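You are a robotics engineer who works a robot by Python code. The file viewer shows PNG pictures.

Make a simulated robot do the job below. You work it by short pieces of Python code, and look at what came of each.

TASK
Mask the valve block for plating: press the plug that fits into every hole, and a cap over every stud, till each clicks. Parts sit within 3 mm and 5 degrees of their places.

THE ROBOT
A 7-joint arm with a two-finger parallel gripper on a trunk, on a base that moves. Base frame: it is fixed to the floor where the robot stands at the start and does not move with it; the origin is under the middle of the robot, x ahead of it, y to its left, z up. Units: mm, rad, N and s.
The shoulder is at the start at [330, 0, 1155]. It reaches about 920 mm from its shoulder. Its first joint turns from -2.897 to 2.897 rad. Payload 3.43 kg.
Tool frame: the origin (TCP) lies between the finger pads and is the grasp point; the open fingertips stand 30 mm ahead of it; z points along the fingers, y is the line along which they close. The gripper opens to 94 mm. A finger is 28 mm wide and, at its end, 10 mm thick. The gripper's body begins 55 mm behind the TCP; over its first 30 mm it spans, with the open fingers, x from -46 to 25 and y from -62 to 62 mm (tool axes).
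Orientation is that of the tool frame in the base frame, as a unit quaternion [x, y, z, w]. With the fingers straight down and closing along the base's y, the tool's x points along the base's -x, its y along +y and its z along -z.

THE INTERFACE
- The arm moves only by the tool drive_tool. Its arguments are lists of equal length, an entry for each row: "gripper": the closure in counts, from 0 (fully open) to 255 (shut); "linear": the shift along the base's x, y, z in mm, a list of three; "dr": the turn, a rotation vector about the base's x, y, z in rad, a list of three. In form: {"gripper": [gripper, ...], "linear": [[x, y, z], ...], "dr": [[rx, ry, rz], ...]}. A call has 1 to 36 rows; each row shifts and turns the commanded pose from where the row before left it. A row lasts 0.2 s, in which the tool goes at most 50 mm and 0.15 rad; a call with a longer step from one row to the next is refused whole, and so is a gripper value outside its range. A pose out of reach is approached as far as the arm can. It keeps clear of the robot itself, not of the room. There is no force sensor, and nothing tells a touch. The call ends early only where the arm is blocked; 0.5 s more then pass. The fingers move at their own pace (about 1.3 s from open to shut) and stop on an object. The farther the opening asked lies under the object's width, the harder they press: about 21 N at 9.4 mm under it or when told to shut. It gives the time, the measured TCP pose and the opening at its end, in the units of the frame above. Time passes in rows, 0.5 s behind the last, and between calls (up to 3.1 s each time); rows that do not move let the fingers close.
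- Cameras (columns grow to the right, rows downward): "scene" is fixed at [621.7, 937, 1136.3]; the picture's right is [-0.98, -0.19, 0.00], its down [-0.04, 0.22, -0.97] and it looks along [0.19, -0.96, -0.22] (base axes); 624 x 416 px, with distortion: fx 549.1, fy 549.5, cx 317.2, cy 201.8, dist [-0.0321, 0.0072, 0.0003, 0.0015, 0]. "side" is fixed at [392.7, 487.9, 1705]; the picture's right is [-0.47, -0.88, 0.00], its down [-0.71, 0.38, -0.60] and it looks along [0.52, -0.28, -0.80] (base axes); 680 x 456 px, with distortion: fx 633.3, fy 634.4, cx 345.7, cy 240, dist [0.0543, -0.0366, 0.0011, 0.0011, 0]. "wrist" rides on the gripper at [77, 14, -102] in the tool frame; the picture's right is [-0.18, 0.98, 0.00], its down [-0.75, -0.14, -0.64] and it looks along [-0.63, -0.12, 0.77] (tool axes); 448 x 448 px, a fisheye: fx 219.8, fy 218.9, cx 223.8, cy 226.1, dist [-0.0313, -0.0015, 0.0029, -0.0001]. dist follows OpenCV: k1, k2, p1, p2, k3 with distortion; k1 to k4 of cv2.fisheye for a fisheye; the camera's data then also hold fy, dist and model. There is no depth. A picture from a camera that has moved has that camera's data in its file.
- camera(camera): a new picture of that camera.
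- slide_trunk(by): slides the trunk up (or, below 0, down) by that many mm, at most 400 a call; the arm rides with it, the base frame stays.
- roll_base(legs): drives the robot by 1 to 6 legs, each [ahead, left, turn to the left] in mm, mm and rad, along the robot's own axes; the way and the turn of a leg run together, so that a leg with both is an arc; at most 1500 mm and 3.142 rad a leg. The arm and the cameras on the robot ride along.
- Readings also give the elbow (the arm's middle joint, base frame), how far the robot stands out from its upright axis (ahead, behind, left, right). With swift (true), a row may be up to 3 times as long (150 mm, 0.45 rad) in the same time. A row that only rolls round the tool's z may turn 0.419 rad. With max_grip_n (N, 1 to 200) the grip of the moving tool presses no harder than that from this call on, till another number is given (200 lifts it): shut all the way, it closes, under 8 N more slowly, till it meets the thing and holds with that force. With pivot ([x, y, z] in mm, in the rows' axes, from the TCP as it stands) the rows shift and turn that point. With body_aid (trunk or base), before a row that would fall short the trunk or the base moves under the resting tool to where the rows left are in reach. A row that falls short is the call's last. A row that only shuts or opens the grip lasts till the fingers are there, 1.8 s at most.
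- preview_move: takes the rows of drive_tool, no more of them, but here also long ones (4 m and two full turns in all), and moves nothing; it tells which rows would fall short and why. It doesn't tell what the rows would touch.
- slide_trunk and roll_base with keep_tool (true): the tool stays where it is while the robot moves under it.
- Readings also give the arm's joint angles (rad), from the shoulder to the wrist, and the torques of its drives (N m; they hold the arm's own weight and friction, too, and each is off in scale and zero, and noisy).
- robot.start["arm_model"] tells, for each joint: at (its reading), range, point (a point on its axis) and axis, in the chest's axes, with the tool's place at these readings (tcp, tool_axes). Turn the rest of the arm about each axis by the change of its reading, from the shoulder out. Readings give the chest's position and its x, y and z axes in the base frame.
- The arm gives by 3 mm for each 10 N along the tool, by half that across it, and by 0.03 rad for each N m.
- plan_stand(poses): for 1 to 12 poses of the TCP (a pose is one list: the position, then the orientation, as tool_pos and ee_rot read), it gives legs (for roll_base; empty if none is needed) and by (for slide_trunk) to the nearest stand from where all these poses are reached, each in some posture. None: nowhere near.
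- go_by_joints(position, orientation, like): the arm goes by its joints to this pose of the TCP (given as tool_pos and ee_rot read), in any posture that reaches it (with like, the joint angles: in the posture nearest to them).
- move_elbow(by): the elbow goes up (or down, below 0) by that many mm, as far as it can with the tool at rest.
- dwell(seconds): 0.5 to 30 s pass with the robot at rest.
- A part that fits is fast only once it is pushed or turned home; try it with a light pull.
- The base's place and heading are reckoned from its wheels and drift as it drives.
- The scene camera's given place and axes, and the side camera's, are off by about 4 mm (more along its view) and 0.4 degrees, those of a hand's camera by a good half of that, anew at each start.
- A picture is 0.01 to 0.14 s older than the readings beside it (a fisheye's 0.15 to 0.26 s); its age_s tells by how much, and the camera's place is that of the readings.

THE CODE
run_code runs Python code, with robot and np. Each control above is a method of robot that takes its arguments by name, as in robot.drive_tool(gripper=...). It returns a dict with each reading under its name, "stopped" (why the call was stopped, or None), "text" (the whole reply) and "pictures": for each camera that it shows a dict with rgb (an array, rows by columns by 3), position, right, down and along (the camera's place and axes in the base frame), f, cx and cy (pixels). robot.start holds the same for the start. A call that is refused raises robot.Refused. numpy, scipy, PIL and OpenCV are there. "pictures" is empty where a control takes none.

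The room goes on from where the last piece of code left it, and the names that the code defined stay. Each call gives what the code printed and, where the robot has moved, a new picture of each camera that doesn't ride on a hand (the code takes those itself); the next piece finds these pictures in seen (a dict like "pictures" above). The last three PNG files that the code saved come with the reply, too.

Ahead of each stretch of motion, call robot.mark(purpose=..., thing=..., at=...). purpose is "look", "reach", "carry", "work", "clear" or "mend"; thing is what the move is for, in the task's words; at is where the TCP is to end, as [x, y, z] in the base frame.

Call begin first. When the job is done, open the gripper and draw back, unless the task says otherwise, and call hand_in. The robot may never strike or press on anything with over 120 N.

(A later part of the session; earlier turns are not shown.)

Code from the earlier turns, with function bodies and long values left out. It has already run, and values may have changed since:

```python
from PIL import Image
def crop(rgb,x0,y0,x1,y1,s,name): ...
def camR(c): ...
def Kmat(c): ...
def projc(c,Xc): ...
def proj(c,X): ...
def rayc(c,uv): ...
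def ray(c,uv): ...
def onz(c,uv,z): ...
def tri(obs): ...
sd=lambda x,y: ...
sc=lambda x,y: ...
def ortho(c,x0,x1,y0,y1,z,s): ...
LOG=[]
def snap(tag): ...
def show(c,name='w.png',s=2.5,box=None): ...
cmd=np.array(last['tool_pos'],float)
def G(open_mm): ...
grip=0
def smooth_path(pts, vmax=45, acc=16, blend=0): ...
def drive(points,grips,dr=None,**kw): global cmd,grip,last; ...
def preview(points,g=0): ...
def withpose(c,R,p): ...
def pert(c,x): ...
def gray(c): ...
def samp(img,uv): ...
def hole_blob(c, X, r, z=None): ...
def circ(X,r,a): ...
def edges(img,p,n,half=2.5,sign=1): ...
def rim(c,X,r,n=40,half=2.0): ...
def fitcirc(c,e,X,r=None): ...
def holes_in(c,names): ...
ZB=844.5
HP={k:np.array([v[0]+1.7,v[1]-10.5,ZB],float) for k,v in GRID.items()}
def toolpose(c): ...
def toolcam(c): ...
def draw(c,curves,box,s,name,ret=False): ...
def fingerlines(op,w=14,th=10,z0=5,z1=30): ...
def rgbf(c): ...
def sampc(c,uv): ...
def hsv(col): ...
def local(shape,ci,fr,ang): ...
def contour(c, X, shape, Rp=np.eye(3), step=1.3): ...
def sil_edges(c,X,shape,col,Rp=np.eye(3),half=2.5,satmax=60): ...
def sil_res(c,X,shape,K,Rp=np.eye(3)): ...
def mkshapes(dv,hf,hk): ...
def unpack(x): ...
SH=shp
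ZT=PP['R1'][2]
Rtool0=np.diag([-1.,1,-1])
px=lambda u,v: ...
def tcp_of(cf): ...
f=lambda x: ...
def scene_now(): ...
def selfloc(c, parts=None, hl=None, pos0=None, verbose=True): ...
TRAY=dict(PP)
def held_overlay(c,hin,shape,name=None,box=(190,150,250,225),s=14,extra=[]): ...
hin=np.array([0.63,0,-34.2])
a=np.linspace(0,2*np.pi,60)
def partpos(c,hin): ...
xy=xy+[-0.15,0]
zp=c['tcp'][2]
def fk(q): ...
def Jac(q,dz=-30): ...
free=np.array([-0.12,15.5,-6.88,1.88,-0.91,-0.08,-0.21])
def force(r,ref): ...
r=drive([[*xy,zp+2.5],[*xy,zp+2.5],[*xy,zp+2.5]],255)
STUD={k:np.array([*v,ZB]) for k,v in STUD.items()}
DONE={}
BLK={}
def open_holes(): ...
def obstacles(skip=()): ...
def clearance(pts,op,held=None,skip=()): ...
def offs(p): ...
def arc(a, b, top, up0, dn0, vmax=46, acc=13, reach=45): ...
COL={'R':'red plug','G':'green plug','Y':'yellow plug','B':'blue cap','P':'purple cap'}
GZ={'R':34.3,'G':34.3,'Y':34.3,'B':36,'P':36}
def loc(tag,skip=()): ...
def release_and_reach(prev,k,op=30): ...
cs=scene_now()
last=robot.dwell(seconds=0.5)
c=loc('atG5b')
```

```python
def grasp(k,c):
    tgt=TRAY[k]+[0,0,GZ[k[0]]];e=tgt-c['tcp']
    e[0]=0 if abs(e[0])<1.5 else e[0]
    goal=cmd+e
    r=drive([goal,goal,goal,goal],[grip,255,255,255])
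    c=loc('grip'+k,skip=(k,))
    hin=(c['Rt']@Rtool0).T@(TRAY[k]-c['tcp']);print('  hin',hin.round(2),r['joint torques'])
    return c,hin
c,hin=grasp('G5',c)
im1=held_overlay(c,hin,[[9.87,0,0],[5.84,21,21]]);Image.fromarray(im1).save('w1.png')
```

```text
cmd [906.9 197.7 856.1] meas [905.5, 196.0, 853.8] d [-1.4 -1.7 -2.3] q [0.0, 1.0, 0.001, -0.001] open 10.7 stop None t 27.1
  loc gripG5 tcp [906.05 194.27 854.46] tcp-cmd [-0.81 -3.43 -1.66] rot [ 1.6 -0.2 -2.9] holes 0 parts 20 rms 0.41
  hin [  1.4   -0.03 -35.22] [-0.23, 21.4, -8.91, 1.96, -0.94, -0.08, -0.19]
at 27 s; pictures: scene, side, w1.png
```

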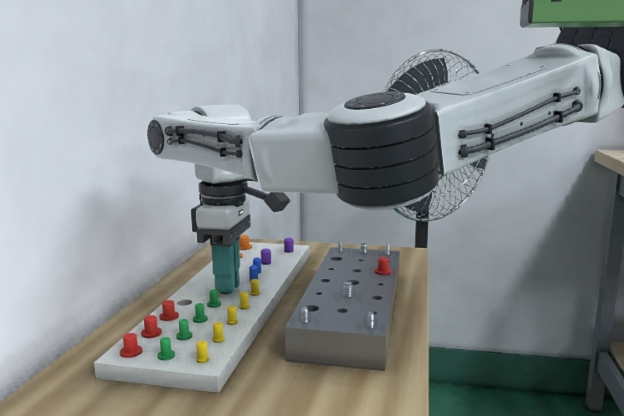

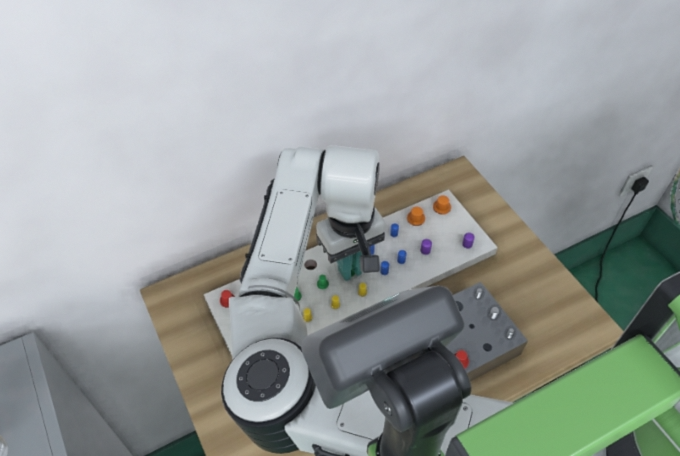

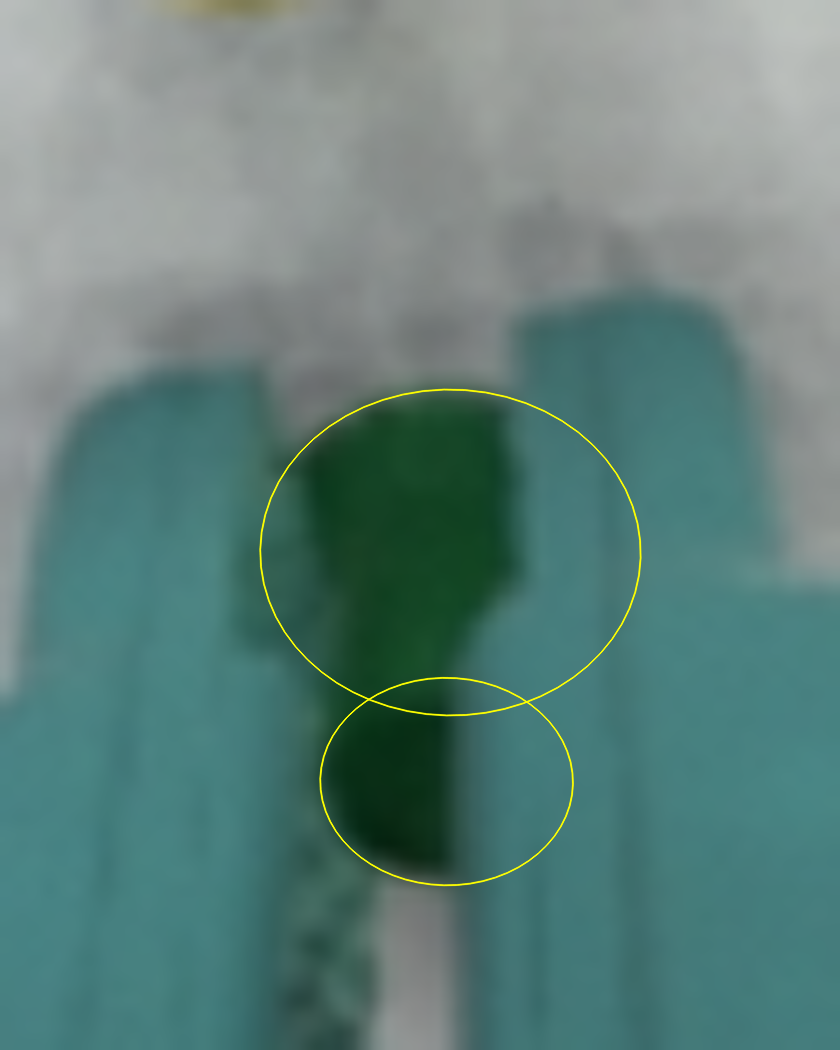

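```python
OFF0=np.zeros(3)
def offs0(p): return np.array([0.6,-1.6-0.008*(p[0]-677),0.4])
def offs(p): return offs0(p)+OFF0
def reoff(c,w=(.5,.5,1)):
    global OFF0
    OFF0=(c['tcp']-c['cmd']-offs0(c['cmd']))*np.array(w)
PL={**HP,**STUD}
def carry(k,h,hin,c,hov=19,top=None):
    reoff(c)
    seat=PL[h]-hin;tgt=seat+[0,0,hov];goal=tgt-offs(tgt)
    plug=k[0] in 'RGY'
    held=(SH[k[0]][0][0]-(3 if plug else 0),-hin[2]+(14 if plug else 0))
    for tp in ([top] if top else range(int(goal[2]+10),960,4)):
        pts=arc(cmd,goal,tp,20 if plug else 6,3)
        cl=clearance(pts,2*SH[k[0]][-1][0],held,skip=(k,h))
        if cl[0]>7: break
    print('clear',cl,'top',tp,len(pts))
    robot.mark(purpose='carry',thing=COL[k[0]]+(' to its hole' if plug else ' to its stud'),at=seat.round(1).tolist())
    r=drive(np.vstack([pts,goal]),255);print('  elbow',r['elbow'],r['joint torques'])
    TRAY.pop(k)
    c=loc('hover'+h);print('  part-place',(partpos(c,hin)-PL[h]).round(2));c['tq']=r['joint torques'];return c
c=carry('G5','M5',hin,c)
im1=held_overlay(c,hin,[[6,-14,-14],[9.87,0,0],[5.84,21,21]],extra=[(proj(c['fit'],circ(HP['M5'],6.6,a)),(0,255,255),True)]);Image.fromarray(im1).save('w1.png')
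cs=scene_now();show(cs,'s.png',10,(340,210,430,300))
```

```text
clear (np.float64(16.8), 'Y5') top 910 11
cmd [676.4  86.1 900.4] meas [675.1, 85.9, 901.8] d [-1.3 -0.2  1.4] q [0.0, 1.0, 0.001, -0.001] open 10.7 stop None t 29.7
  elbow [665.1, 415.5, 1065.6] [-0.58, 15.54, -7.1, 1.6, -0.9, -0.03, -0.15]
  loc hoverM5 tcp [674.91  85.11 903.19] tcp-cmd [-1.5  -1.01  2.81] rot [ 0.7 -2.  -2.8] holes 10 parts 10 rms 0.58
  part-place [-1.32  0.6  23.47]
at 30 s; pictures: scene, side, w1.png, s.png
```

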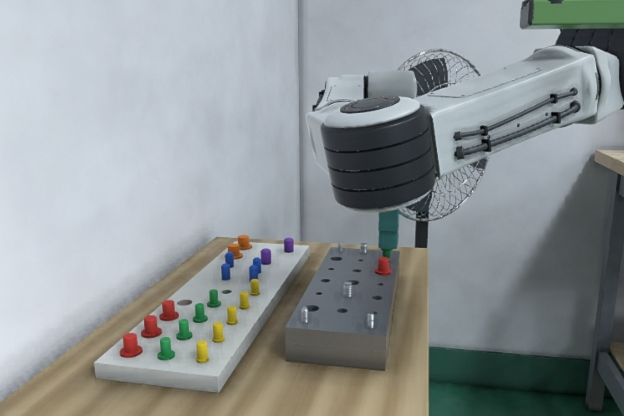

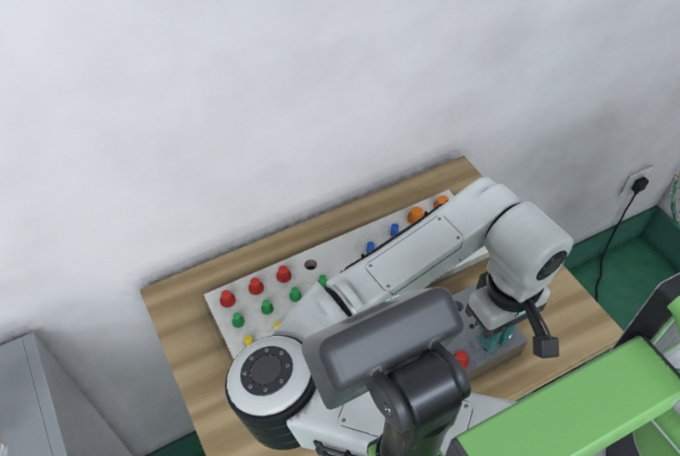

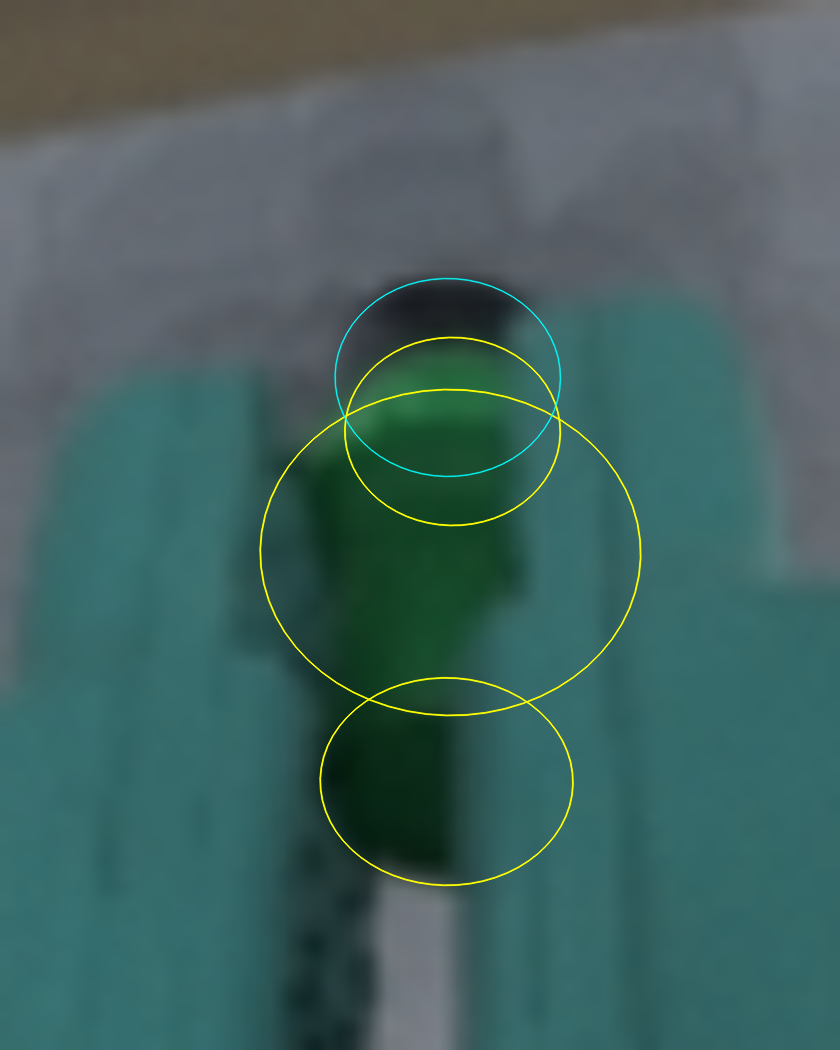

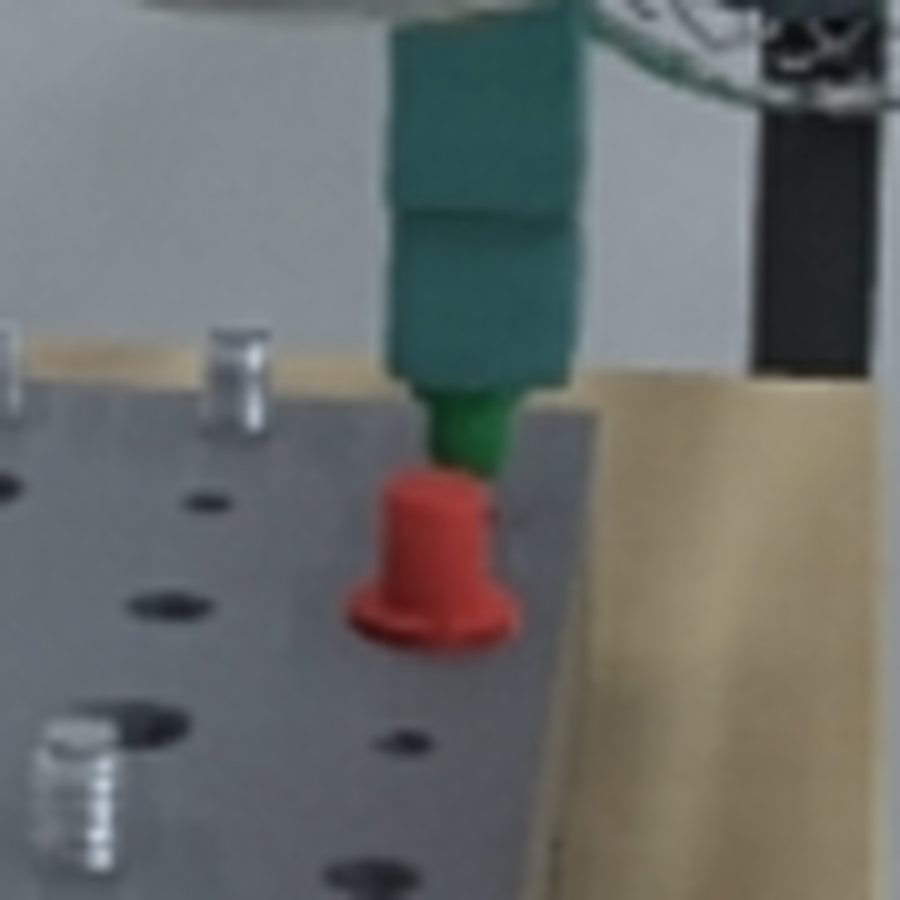

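```python
def chest(): return last['chest position'],last['trunk travel left (down, up)']
print(chest())
def torim(h,hin,c,hgt=16.5,bias=(0,0,0)):
    goal=cmd+(PL[h]+[0,0,hgt]-partpos(c,hin))+bias
    r=drive([cmd+(goal-cmd)*[.7,.7,.6],goal,goal],255)
    c=loc('rim'+h);print('  part-place',(partpos(c,hin)-PL[h]).round(2),r['joint torques'],chest());c['tq']=r['joint torques'];return c
c=torim('M5',hin,c)
```

```text
([400.8, 167.2, 1154.2], [-350.0, 260.0])
cmd [677.7  85.5 893.4] meas [678.2, 85.8, 893.9] d [0.5 0.3 0.5] q [0.0, 1.0, 0.001, 0.0] open 10.7 stop None t 30.4
  loc rimM5 tcp [676.96  84.52 896.23] tcp-cmd [-0.76 -1.    2.83] rot [ 2.1 -1.5 -3.5] holes 10 parts 10 rms 0.62
  part-place [ 0.72  0.06 16.52] [-0.64, 15.46, -7.08, 1.51, -0.96, -0.03, -0.13] ([400.8, 167.2, 1154.1], [-350.0, 260.0])
at 30 s; pictures: scene, side
```

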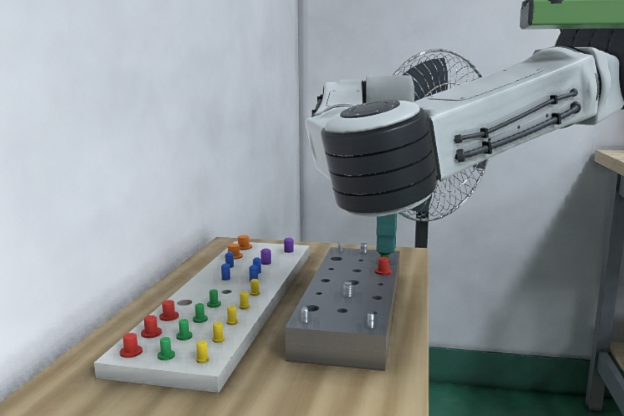

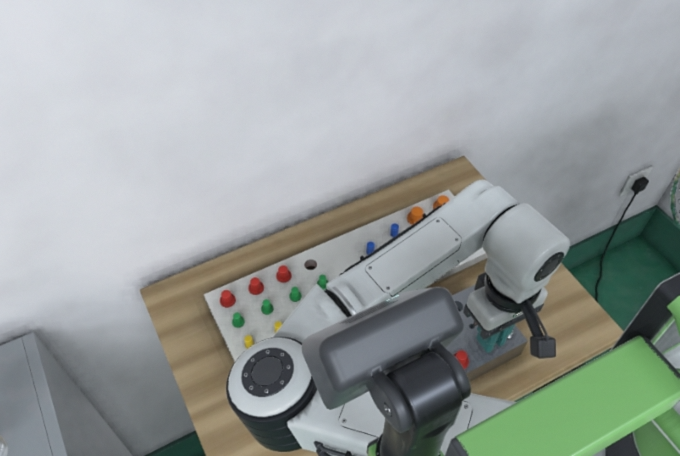

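```python
h='M5'
robot.mark(purpose='work',thing='press green plug into its hole',at=(PL[h]-hin).round(1).tolist())
ref=c['tq'];e=partpos(c,hin)-PL[h]
xy=cmd[:2]-e[:2]+[0.3,0];zs=cmd[2]-e[2]
for zz in ([14,10,5,2,2],[0,0],[-2,-2],[-4,-6.5,-6.5]):
    r=drive([[*xy,zs+z] for z in zz],255)
    c=loc('press'+h);print('  cmdz',zz[-1],'part-place',(partpos(c,hin)-PL[h]).round(2),'F',force(r,ref))
    if (partpos(c,hin)-PL[h])[2]>8: break
im1=held_overlay(c,hin,[[9.87,0,0],[5.84,21,21]],extra=[(proj(c['fit'],circ(HP['M5'],9.87,a)),(0,255,255),True)]);Image.fromarray(im1).save('w1.png')
```

```text
cmd [677.3  85.5 878.9] meas [675.8, 87.6, 880.5] d [-1.5  2.1  1.6] q [0.0, 1.0, 0.001, -0.001] open 10.7 stop None t 31.5
  loc pressM5 tcp [676.42  84.22 881.59] tcp-cmd [-0.89 -1.24  2.71] rot [ 2.9 -1.4 -2.9] holes 8 parts 10 rms 0.63
  cmdz 2 part-place [ 0.17 -0.21  1.88] F [ 0.1 -0.2 -1.5]
cmd [677.3  85.5 876.9] meas [675.7, 86.1, 879.2] d [-1.6  0.6  2.3] q [0.0, 1.0, 0.001, -0.001] open 10.7 stop None t 32.0
  loc pressM5 tcp [676.42  84.35 880.19] tcp-cmd [-0.89 -1.11  3.3 ] rot [ 2.7 -1.7 -3.2] holes 8 parts 10 rms 0.58
  cmdz 0 part-place [ 0.18 -0.09  0.47] F [ 0.2 -0.4 -6.7]
cmd [677.3  85.5 874.9] meas [675.7, 86.1, 879.2] d [-1.6  0.6  4.3] q [0.0, 1.0, 0.001, -0.001] open 10.7 stop None t 32.5
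  loc pressM5 tcp [676.24  84.38 879.78] tcp-cmd [-1.07 -1.08  4.9 ] rot [ 3.2 -1.7 -3.1] holes 8 parts 10 rms 0.55
  cmdz -2 part-place [ 0.   -0.04  0.07] F [ 1.  -2.2 -8.8]
cmd [677.3  85.5 870.4] meas [676.4, 87.2, 878.5] d [-0.9  1.7  8.1] q [0.0, 1.0, 0.001, -0.001] open 10.7 stop None t 33.2
  loc pressM5 tcp [676.25  84.39 879.79] tcp-cmd [-1.06 -1.07  9.41] rot [ 3.1 -0.9 -3.6] holes 8 parts 10 rms 0.56
  cmdz -6.5 part-place [-0.02 -0.03  0.08] F [  2.5  -2.9 -20.6]
at 33 s; pictures: scene, side, w1.png
```

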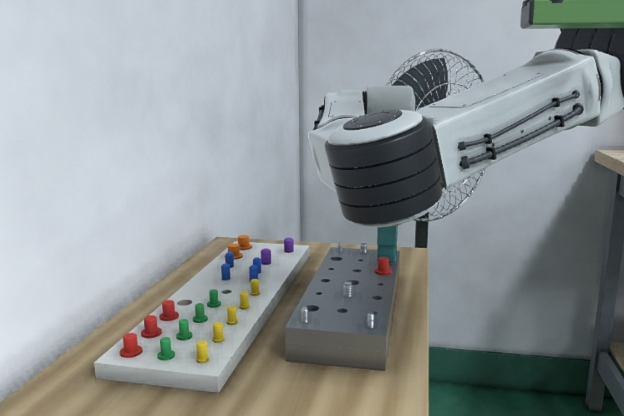

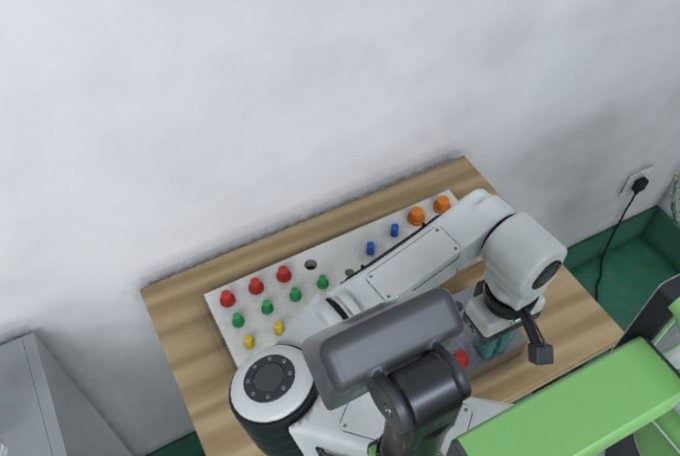

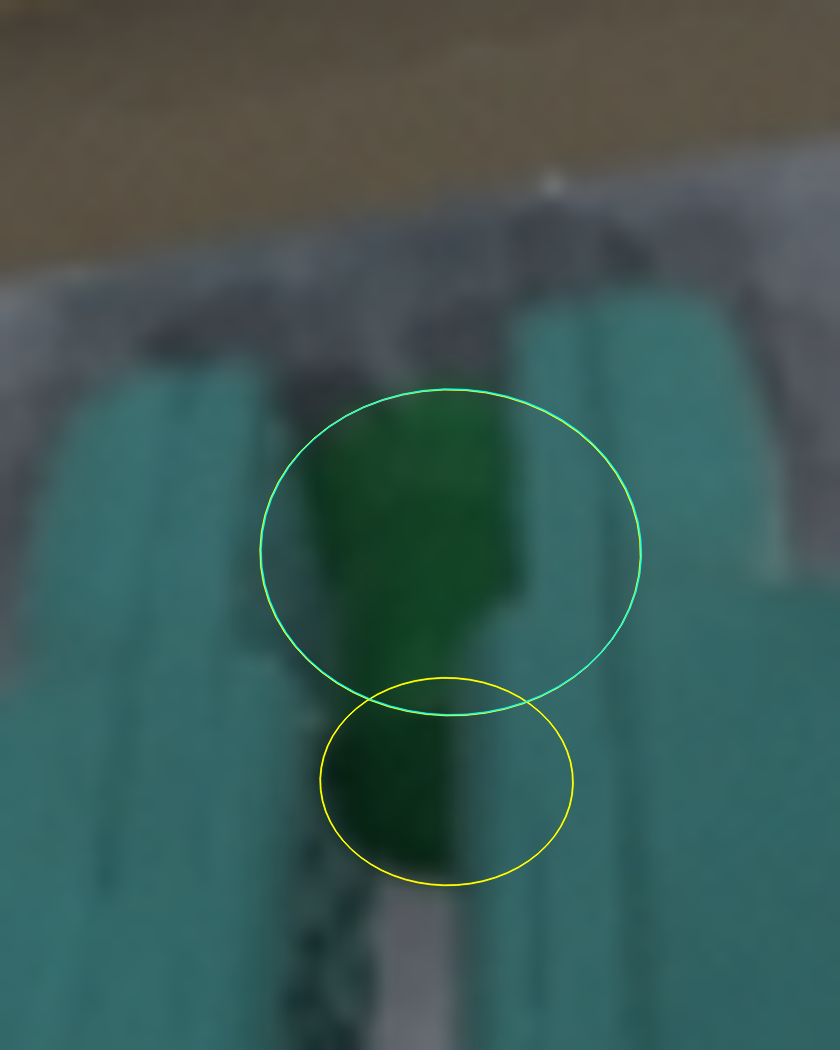

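```python
def pull(k,h,hin,c,xy,zs,ref,by=2.0):
    robot.mark(purpose='work',thing='light pull to check '+COL[k[0]],at=(PL[h]-hin).round(1).tolist())
    z0=c['tcp'][2];e0=(partpos(c,hin)-PL[h])[2]
    r=drive([[*xy,zs+e0-1.5],[*xy,zs+e0+by],[*xy,zs+e0+by]],255)
    c=loc('pull'+h);rise=c['tcp'][2]-z0
    print('  PULL rise',round(rise,2),'part-place',(partpos(c,hin)-PL[h]).round(2),'F',force(r,ref))
    return c,rise
c,rise=pull('G5','M5',hin,c,xy,zs,ref)
```

```text
cmd [677.3  85.5 879. ] meas [676.5, 87.2, 878.5] d [-0.8  1.7 -0.5] q [0.002, 1.0, 0.0, -0.002] open 10.7 stop None t 33.9
  loc pullM5 tcp [676.54  84.42 878.48] tcp-cmd [-0.76 -1.04 -0.48] rot [ 4.1 -0.1 -3.4] holes 8 parts 10 rms 0.63
  PULL rise -1.31 part-place [ 0.25  0.03 -1.24] F [ 3.  -1.8  1.6]
at 34 s; pictures: scene, side
```

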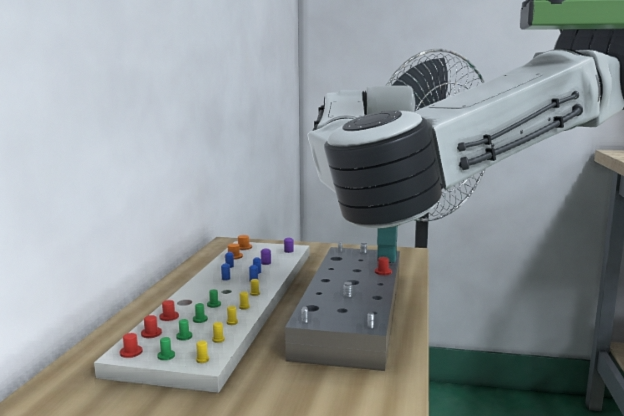

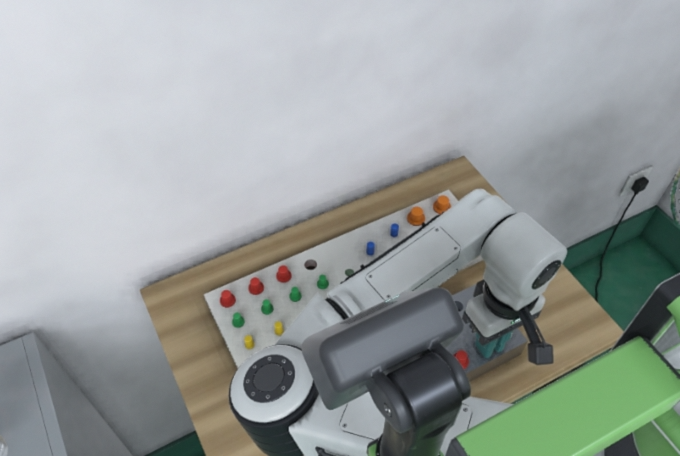

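```python
ims=[held_overlay(c_,hin,[[9.87,0,0],[5.84,21,21]],box=(205,165,240,220),s=12) for c_ in LOG[-5:]]
Image.fromarray(np.clip(np.hstack(ims).astype(float)*1.7,0,255).astype(np.uint8)).save('w1.png')
```

```text
at 34 s; pictures: none, as the robot has not moved
```

View /workdir/runs/start0/w1.png

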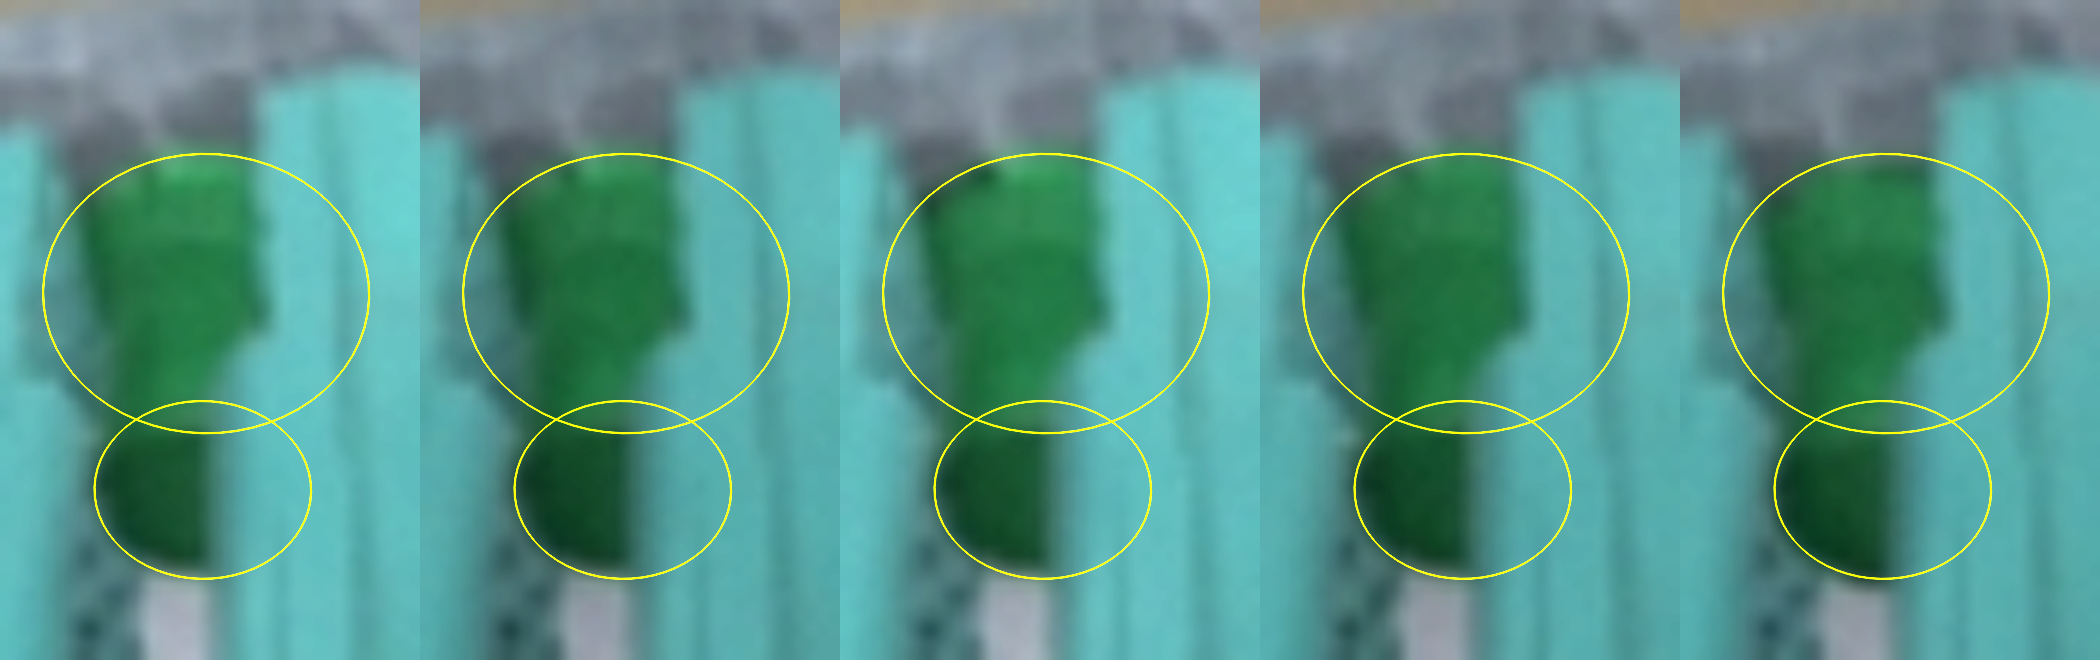

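```python
z0=c['tcp'][2]
g=cmd+[0,0,0.9]
r=drive([g,g],255);c=loc('pull'+h);print('rise',c['tcp'][2]-z0,force(r,ref),r['joint torques'])
```

```text
cmd [677.3  85.5 879.9] meas [676.5, 87.1, 878.5] d [-0.8  1.6 -1.4] q [0.002, 1.0, 0.001, -0.002] open 10.7 stop None t 34.4
  loc pullM5 tcp [676.56  84.44 878.49] tcp-cmd [-0.75 -1.02 -1.37] rot [ 3.9  0.3 -3.3] holes 8 parts 10 rms 0.63
rise 0.010461373307862232 [ 4.1 -3.9  4.9] [0.9, 15.38, -9.88, 0.99, -0.41, 0.98, -0.18]
at 34 s; pictures: scene, side
```

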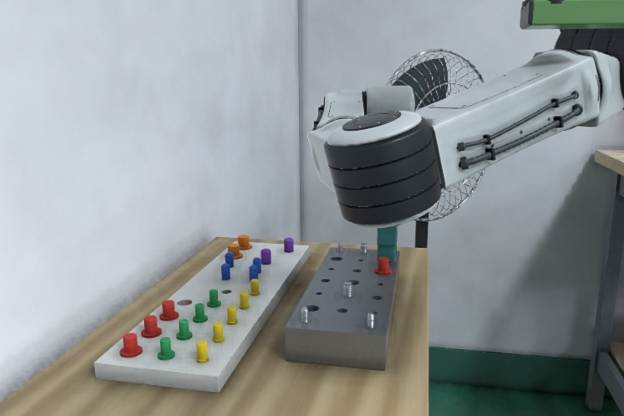

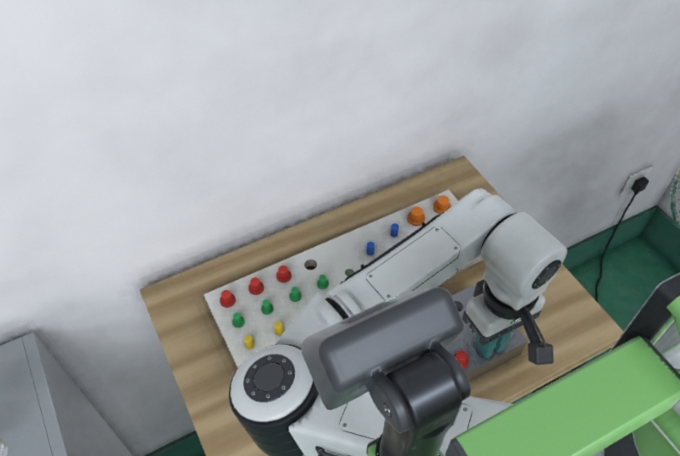

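```python
DONE['G5']='M5';BLK['G5']=HP['M5'].copy()
GZ.update(R=35.3,G=35.3,Y=35.3)
def release_and_reach(prev,k,op=29):
    global OFF0
    OFF0=np.array([-0.5,0,-0.8])
    tgt=TRAY[k]+[0,0,GZ[k[0]]];goal=tgt-offs(tgt)
    for tp in range(912,950,4):
        pts=arc(cmd,goal,tp,6,8);cl=clearance(pts,op)
        if cl[0]>5: break
    print('clear',cl,tp,len(pts));assert cl[0]>3.5
    robot.mark(purpose='clear',thing=COL[prev[0]],at=cmd.round(1).tolist())
    drive([cmd],G(op))
    assert last['opening']>op-4,last['opening']
    robot.mark(purpose='reach',thing=COL[k[0]],at=tgt.round(1).tolist())
    r=drive(np.vstack([pts,goal]),G(op));print('  elbow',r['elbow'])
    c=loc('at'+k);print('  err',(c['tcp']-tgt).round(2));return c
def grasp(k,c):
    tgt=TRAY[k]+[0,0,GZ[k[0]]];e=tgt-c['tcp']
    assert np.abs(e).max()<6,e
    if abs(e[0])<2: e[0]=0
    if abs(e[1])<.4: e[1]=0
    if -2<e[2]<1.3: e[2]=0
    goal=cmd+e
    if np.abs(e).max()>0: r=drive([goal,goal,goal],[grip,255,255])
    else: r=drive([goal,goal],[255,255])
    c=loc('grip'+k,skip=(k,))
    hin=(c['Rt']@Rtool0).T@(TRAY[k]-c['tcp']);print('  hin',hin.round(2))
    hin[1]=0
    assert abs(r['opening']-(2*SH[k[0]][-1 if k[0] in 'RGY' else 0][0]-.9))<1.5,r['opening']
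    return c,hin
def reoff(c):
    global OFF0
    OFF0=np.array([-2.0,0.3,0.8])
c=release_and_reach('G5','Y5');show(c,'w2.png',2)
c,hin=grasp('Y5',c)
im0=held_overlay(c,hin,[[7.38,0,0],[5.77,21,21]])
c=carry('Y5','S5',hin,c,hov=19)
im1=held_overlay(c,hin,[[3.8,-14,-14],[7.38,0,0],[5.77,21,21]],extra=[(proj(c['fit'],circ(HP['S5'],4.1,a)),(0,255,255),True)]);Image.fromarray(np.hstack([im0,im1])).save('w1.png')
cs=scene_now();show(cs,'s.png',10,(340,210,430,300))
```

```text
clear (np.float64(6.3), 'G5') 912 10
cmd [677.3  85.5 879.9] meas [678.0, 85.1, 879.9] d [ 0.7 -0.4  0. ] q [0.002, 1.0, 0.001, -0.002] open 28.7 stop None t 35.2
cmd [862.6 197.6 854.9] meas [862.7, 199.2, 854.0] d [ 0.1  1.6 -0.9] q [0.002, 1.0, 0.0, -0.002] open 28.7 stop None t 37.6
  elbow [637.7, 439.4, 1067.2]
  loc atY5 tcp [863.7  197.01 856.23] tcp-cmd [ 1.13 -0.56  1.29] rot [ 1.5  1.  -3. ] holes 3 parts 18 rms 0.43
  err [1.03 2.53 1.69]
cmd [862.6 195.  854.9] meas [863.3, 196.2, 856.1] d [0.7 1.2 1.2] q [0.002, 1.0, 0.0, -0.002] open 10.6 stop None t 38.9
  loc gripY5 tcp [863.56 194.64 854.86] tcp-cmd [ 0.99 -0.41 -0.08] rot [ 1.5  0.4 -2.9] holes 4 parts 15 rms 0.42
  hin [ -0.87  -0.21 -35.62]
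clear (np.float64(23.3), 'B3') top 907 9
cmd [680.  185.8 897.9] meas [681.0, 184.1, 897.0] d [ 1.  -1.7 -0.9] q [0.002, 1.0, 0.0, -0.002] open 10.6 stop None t 41.1
  elbow [566.5, 492.1, 1069.5] [-0.3, 15.17, -6.93, 1.44, -0.87, -0.05, -0.17]
  loc hoverS5 tcp [681.71 182.27 899.04] tcp-cmd [ 1.74 -3.54  1.12] rot [ 1.6 -1.5 -2.9] holes 7 parts 5 rms 0.64
  part-place [ 3.19 -2.17 18.92]
at 41 s; pictures: scene, side, w2.png, w1.png, s.png
```

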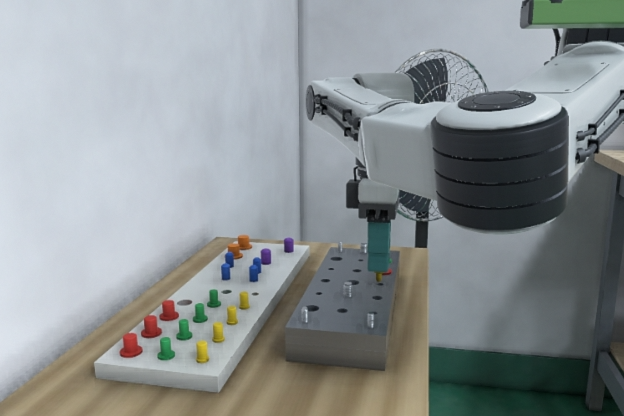

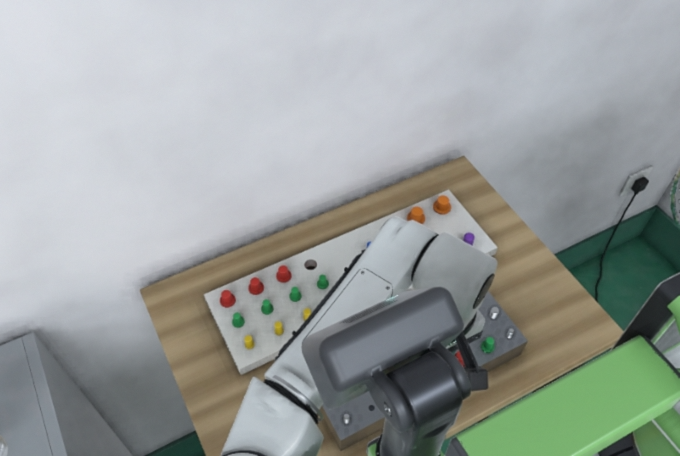

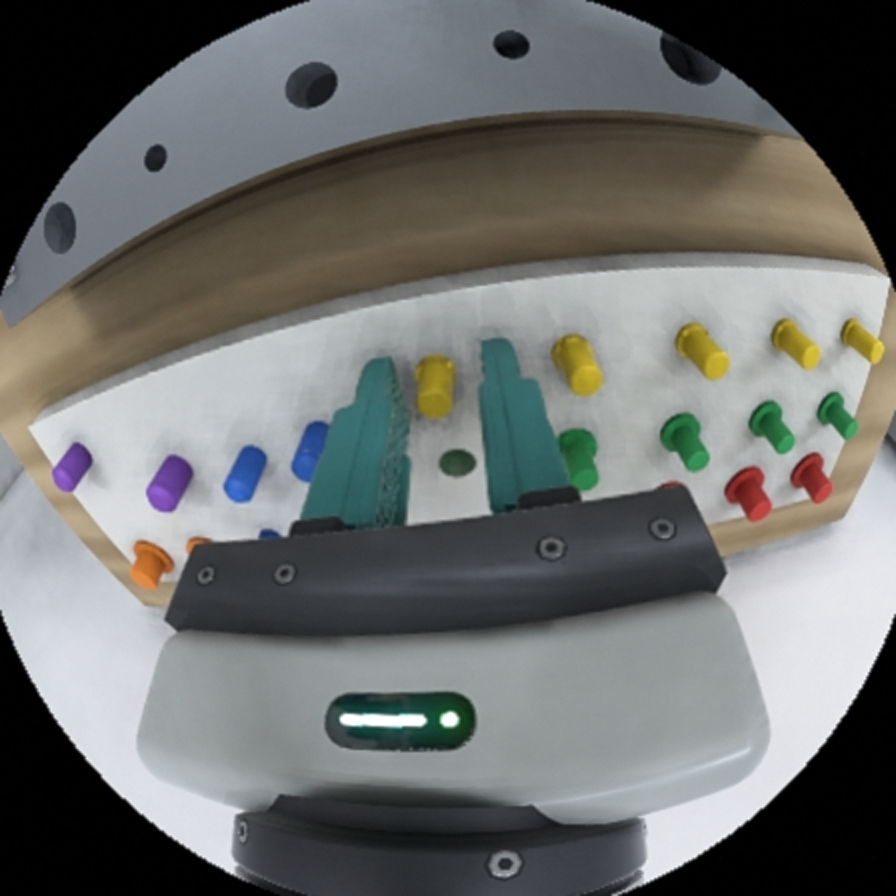

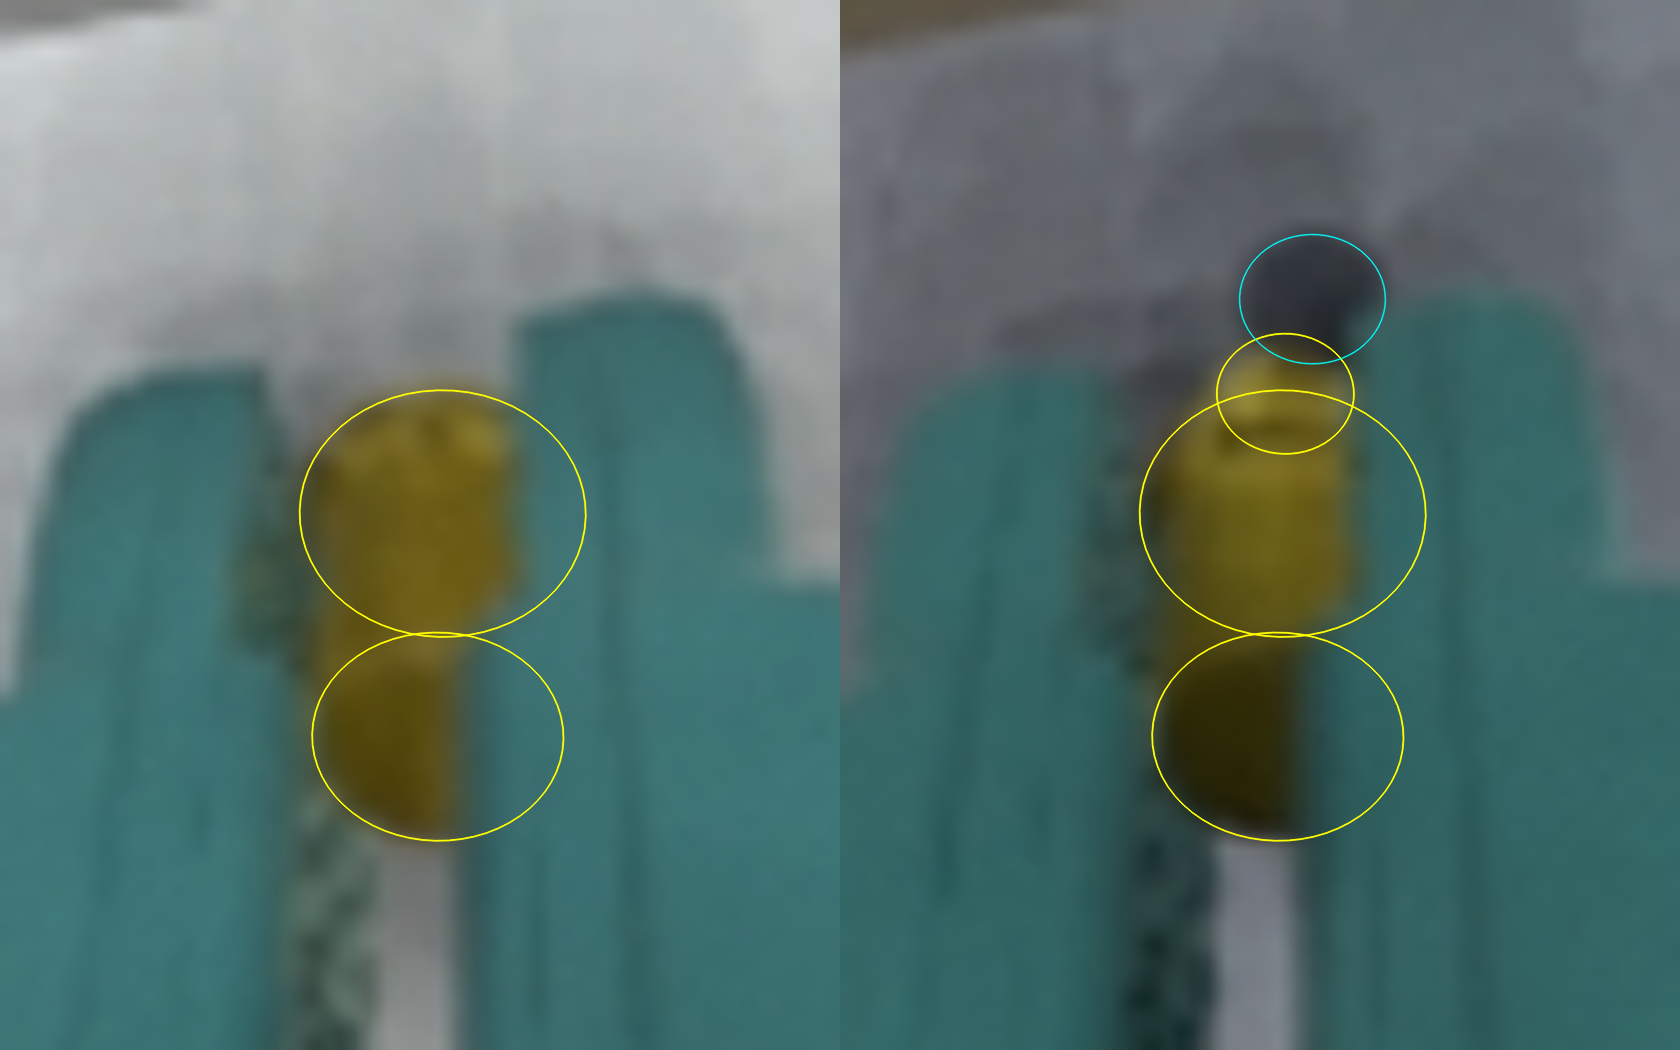

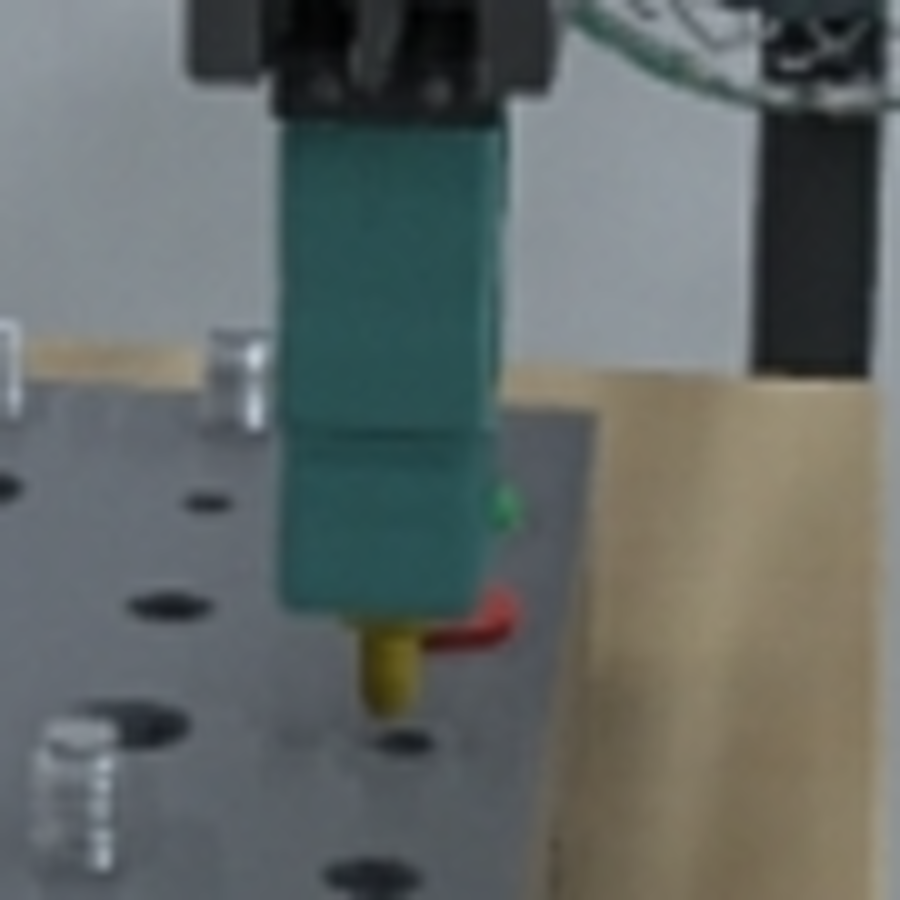

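```python
def offs(p): return np.array([0.5,-2.2,0.3])
def reoff(c): pass
def align(h,hin,c,tip=14,tol=0.9):
    for it in range(3):
        e=partpos(c,hin)-PL[h]
        if np.hypot(*e[:2])<tol and e[2]<tip+9: break
        hg=min(e[2],tip+2.3) if e[2]>tip+1 else tip+1.5
        goal=cmd+(PL[h]+[0,0,hg]-partpos(c,hin))
        r=drive([goal,goal,goal] if np.linalg.norm(goal-cmd)<5 else [cmd+(goal-cmd)*[.7,.7,.6],goal,goal],255)
        c=loc('rim'+h);c['tq']=r['joint torques'];print('  part-place',(partpos(c,hin)-PL[h]).round(2))
    return c
def press(k,h,hin,c,tip=14,over=5.5):
    robot.mark(purpose='work',thing='press '+COL[k[0]]+' home',at=(PL[h]-hin).round(1).tolist())
    ref=c['tq'];e=partpos(c,hin)-PL[h];assert np.hypot(*e[:2])<1.2,e
    xy=cmd[:2]-e[:2];zs=cmd[2]-e[2]
    zz=[min(tip+1.5,e[2]),tip-2,tip-7,tip/2-5,-2,-over,-over,-over]
    r=drive([[*xy,zs+z] for z in zz],255)
    c=loc('press'+h);e=partpos(c,hin)-PL[h];F=force(r,ref);print('  PRESS part-place',e.round(2),'F',F)
    return c,xy,zs,ref,e,F
def pull(k,h,hin,c,xy,zs,ref,F,want=3.6):
    robot.mark(purpose='work',thing='light pull to check '+COL[k[0]],at=(PL[h]-hin).round(1).tolist())
    z0=c['tcp'][2]
    up=(-F[2]+want)*.3+1.3
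    g=cmd+[0,0,up]
    r=drive([cmd+[0,0,up*.7],g,g],255)
    for it in range(3):
        c=loc('pull'+h);rise=c['tcp'][2]-z0;F=force(r,ref)
        print('  PULL rise',round(rise,2),'part-place',(partpos(c,hin)-PL[h]).round(2),'F',F)
        if rise>.6 or F[2]>2.5 or it==2: break
        g=cmd+[0,0,(want-F[2])*.28];r=drive([g,g],255)
    ok=rise<.6 and F[2]>2.5
    if ok: DONE[k]=h;BLK[k]=PL[h].copy()
    return c,ok
k,h='Y5','S5'
c=align(h,hin,c)
c,xy,zs,ref,e,F=press(k,h,hin,c)
if e[2]<.8 and F[2]<-12:
    c,ok=pull(k,h,hin,c,xy,zs,ref,F);print(ok)
Image.fromarray(held_overlay(c,hin,[[7.38,0,0],[5.77,21,21]],s=8)).save('w1.png')
```

```text
cmd [676.8 188.  895.3] meas [677.5, 186.8, 895.3] d [ 0.7 -1.2  0. ] q [0.002, 1.0, 0.0, -0.002] open 10.6 stop None t 41.8
  loc rimS5 tcp [678.06 184.61 895.09] tcp-cmd [ 1.28 -3.37 -0.21] rot [ 1.3 -2.7 -3.8] holes 7 parts 5 rms 0.58
  part-place [-0.42  0.16 14.97]
cmd [677.2 187.8 874.8] meas [678.8, 186.0, 879.2] d [ 1.6 -1.8  4.4] q [0.0, 1.0, 0.0, 0.001] open 10.6 stop None t 43.5
  loc pressS5 tcp [678.65 184.56 879.98] tcp-cmd [ 1.45 -3.26  5.15] rot [-1.7 -3.9 -1.8] holes 4 parts 5 rms 0.49
  PRESS part-place [ 0.21  0.01 -0.14] F [ -3.3   2.8 -15.5]
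cmd [677.2 187.8 881.9] meas [678.4, 187.6, 881.8] d [ 1.2 -0.2 -0.1] q [0.0, 1.0, -0.001, 0.002] open 10.6 stop None t 44.5
  loc pullS5 tcp [678.15 184.72 881.36] tcp-cmd [ 0.95 -3.11 -0.5 ] rot [-1.1 -7.7 -1.3] holes 4 parts 5 rms 0.51
  PULL rise 1.38 part-place [-0.15  0.18  1.24] F [-3.3  2.6  1.8]
False
at 45 s; pictures: scene, side, w1.png
```

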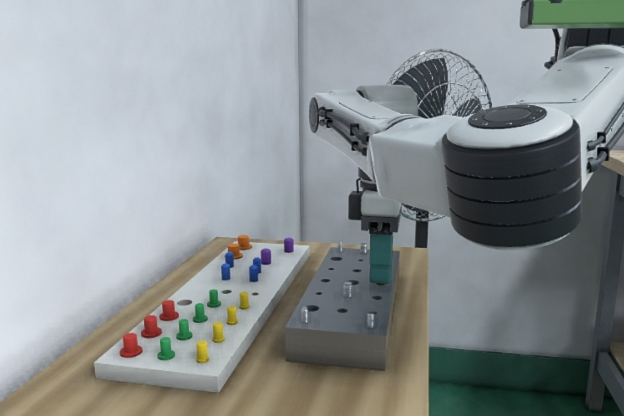

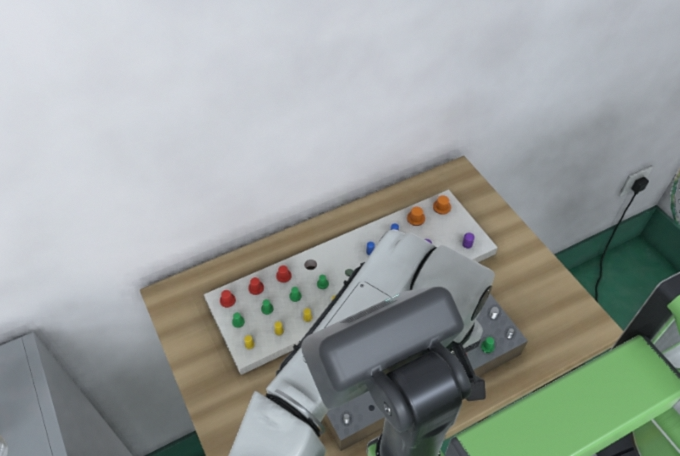

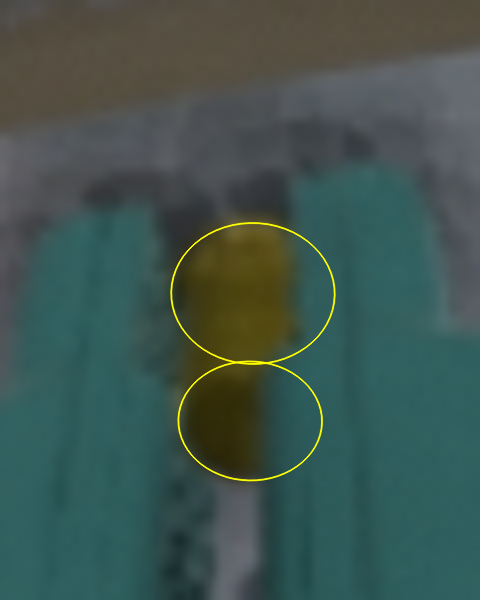

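```python
robot.mark(purpose='mend',thing='yellow plug: lift clear and press home again',at=(PL[h]-hin).round(1).tolist())
zz=[9,16,18,15,10,4,-2,-6,-8.5,-8.5,-8.5]
r=drive([[*xy,zs+z] for z in zz],255)
c=loc('press'+h);e=partpos(c,hin)-PL[h];F=force(r,ref);print('  PRESS part-place',e.round(2),'F',F)
Image.fromarray(held_overlay(c,hin,[[7.38,0,0],[5.77,21,21]],s=8)).save('w1.png')
```

```text
cmd [677.2 187.8 871.8] meas [677.8, 185.4, 879.8] d [ 0.6 -2.4  8. ] q [0.0, 1.0, -0.002, 0.002] open 10.6 stop None t 46.8
  loc pressS5 tcp [678.57 184.6  879.95] tcp-cmd [ 1.37 -3.23  8.12] rot [-2.4 -6.  -2.3] holes 4 parts 5 rms 0.42
  PRESS part-place [ 0.21  0.01 -0.17] F [ -3.6   3.6 -16.1]
at 47 s; pictures: scene, side, w1.png
```

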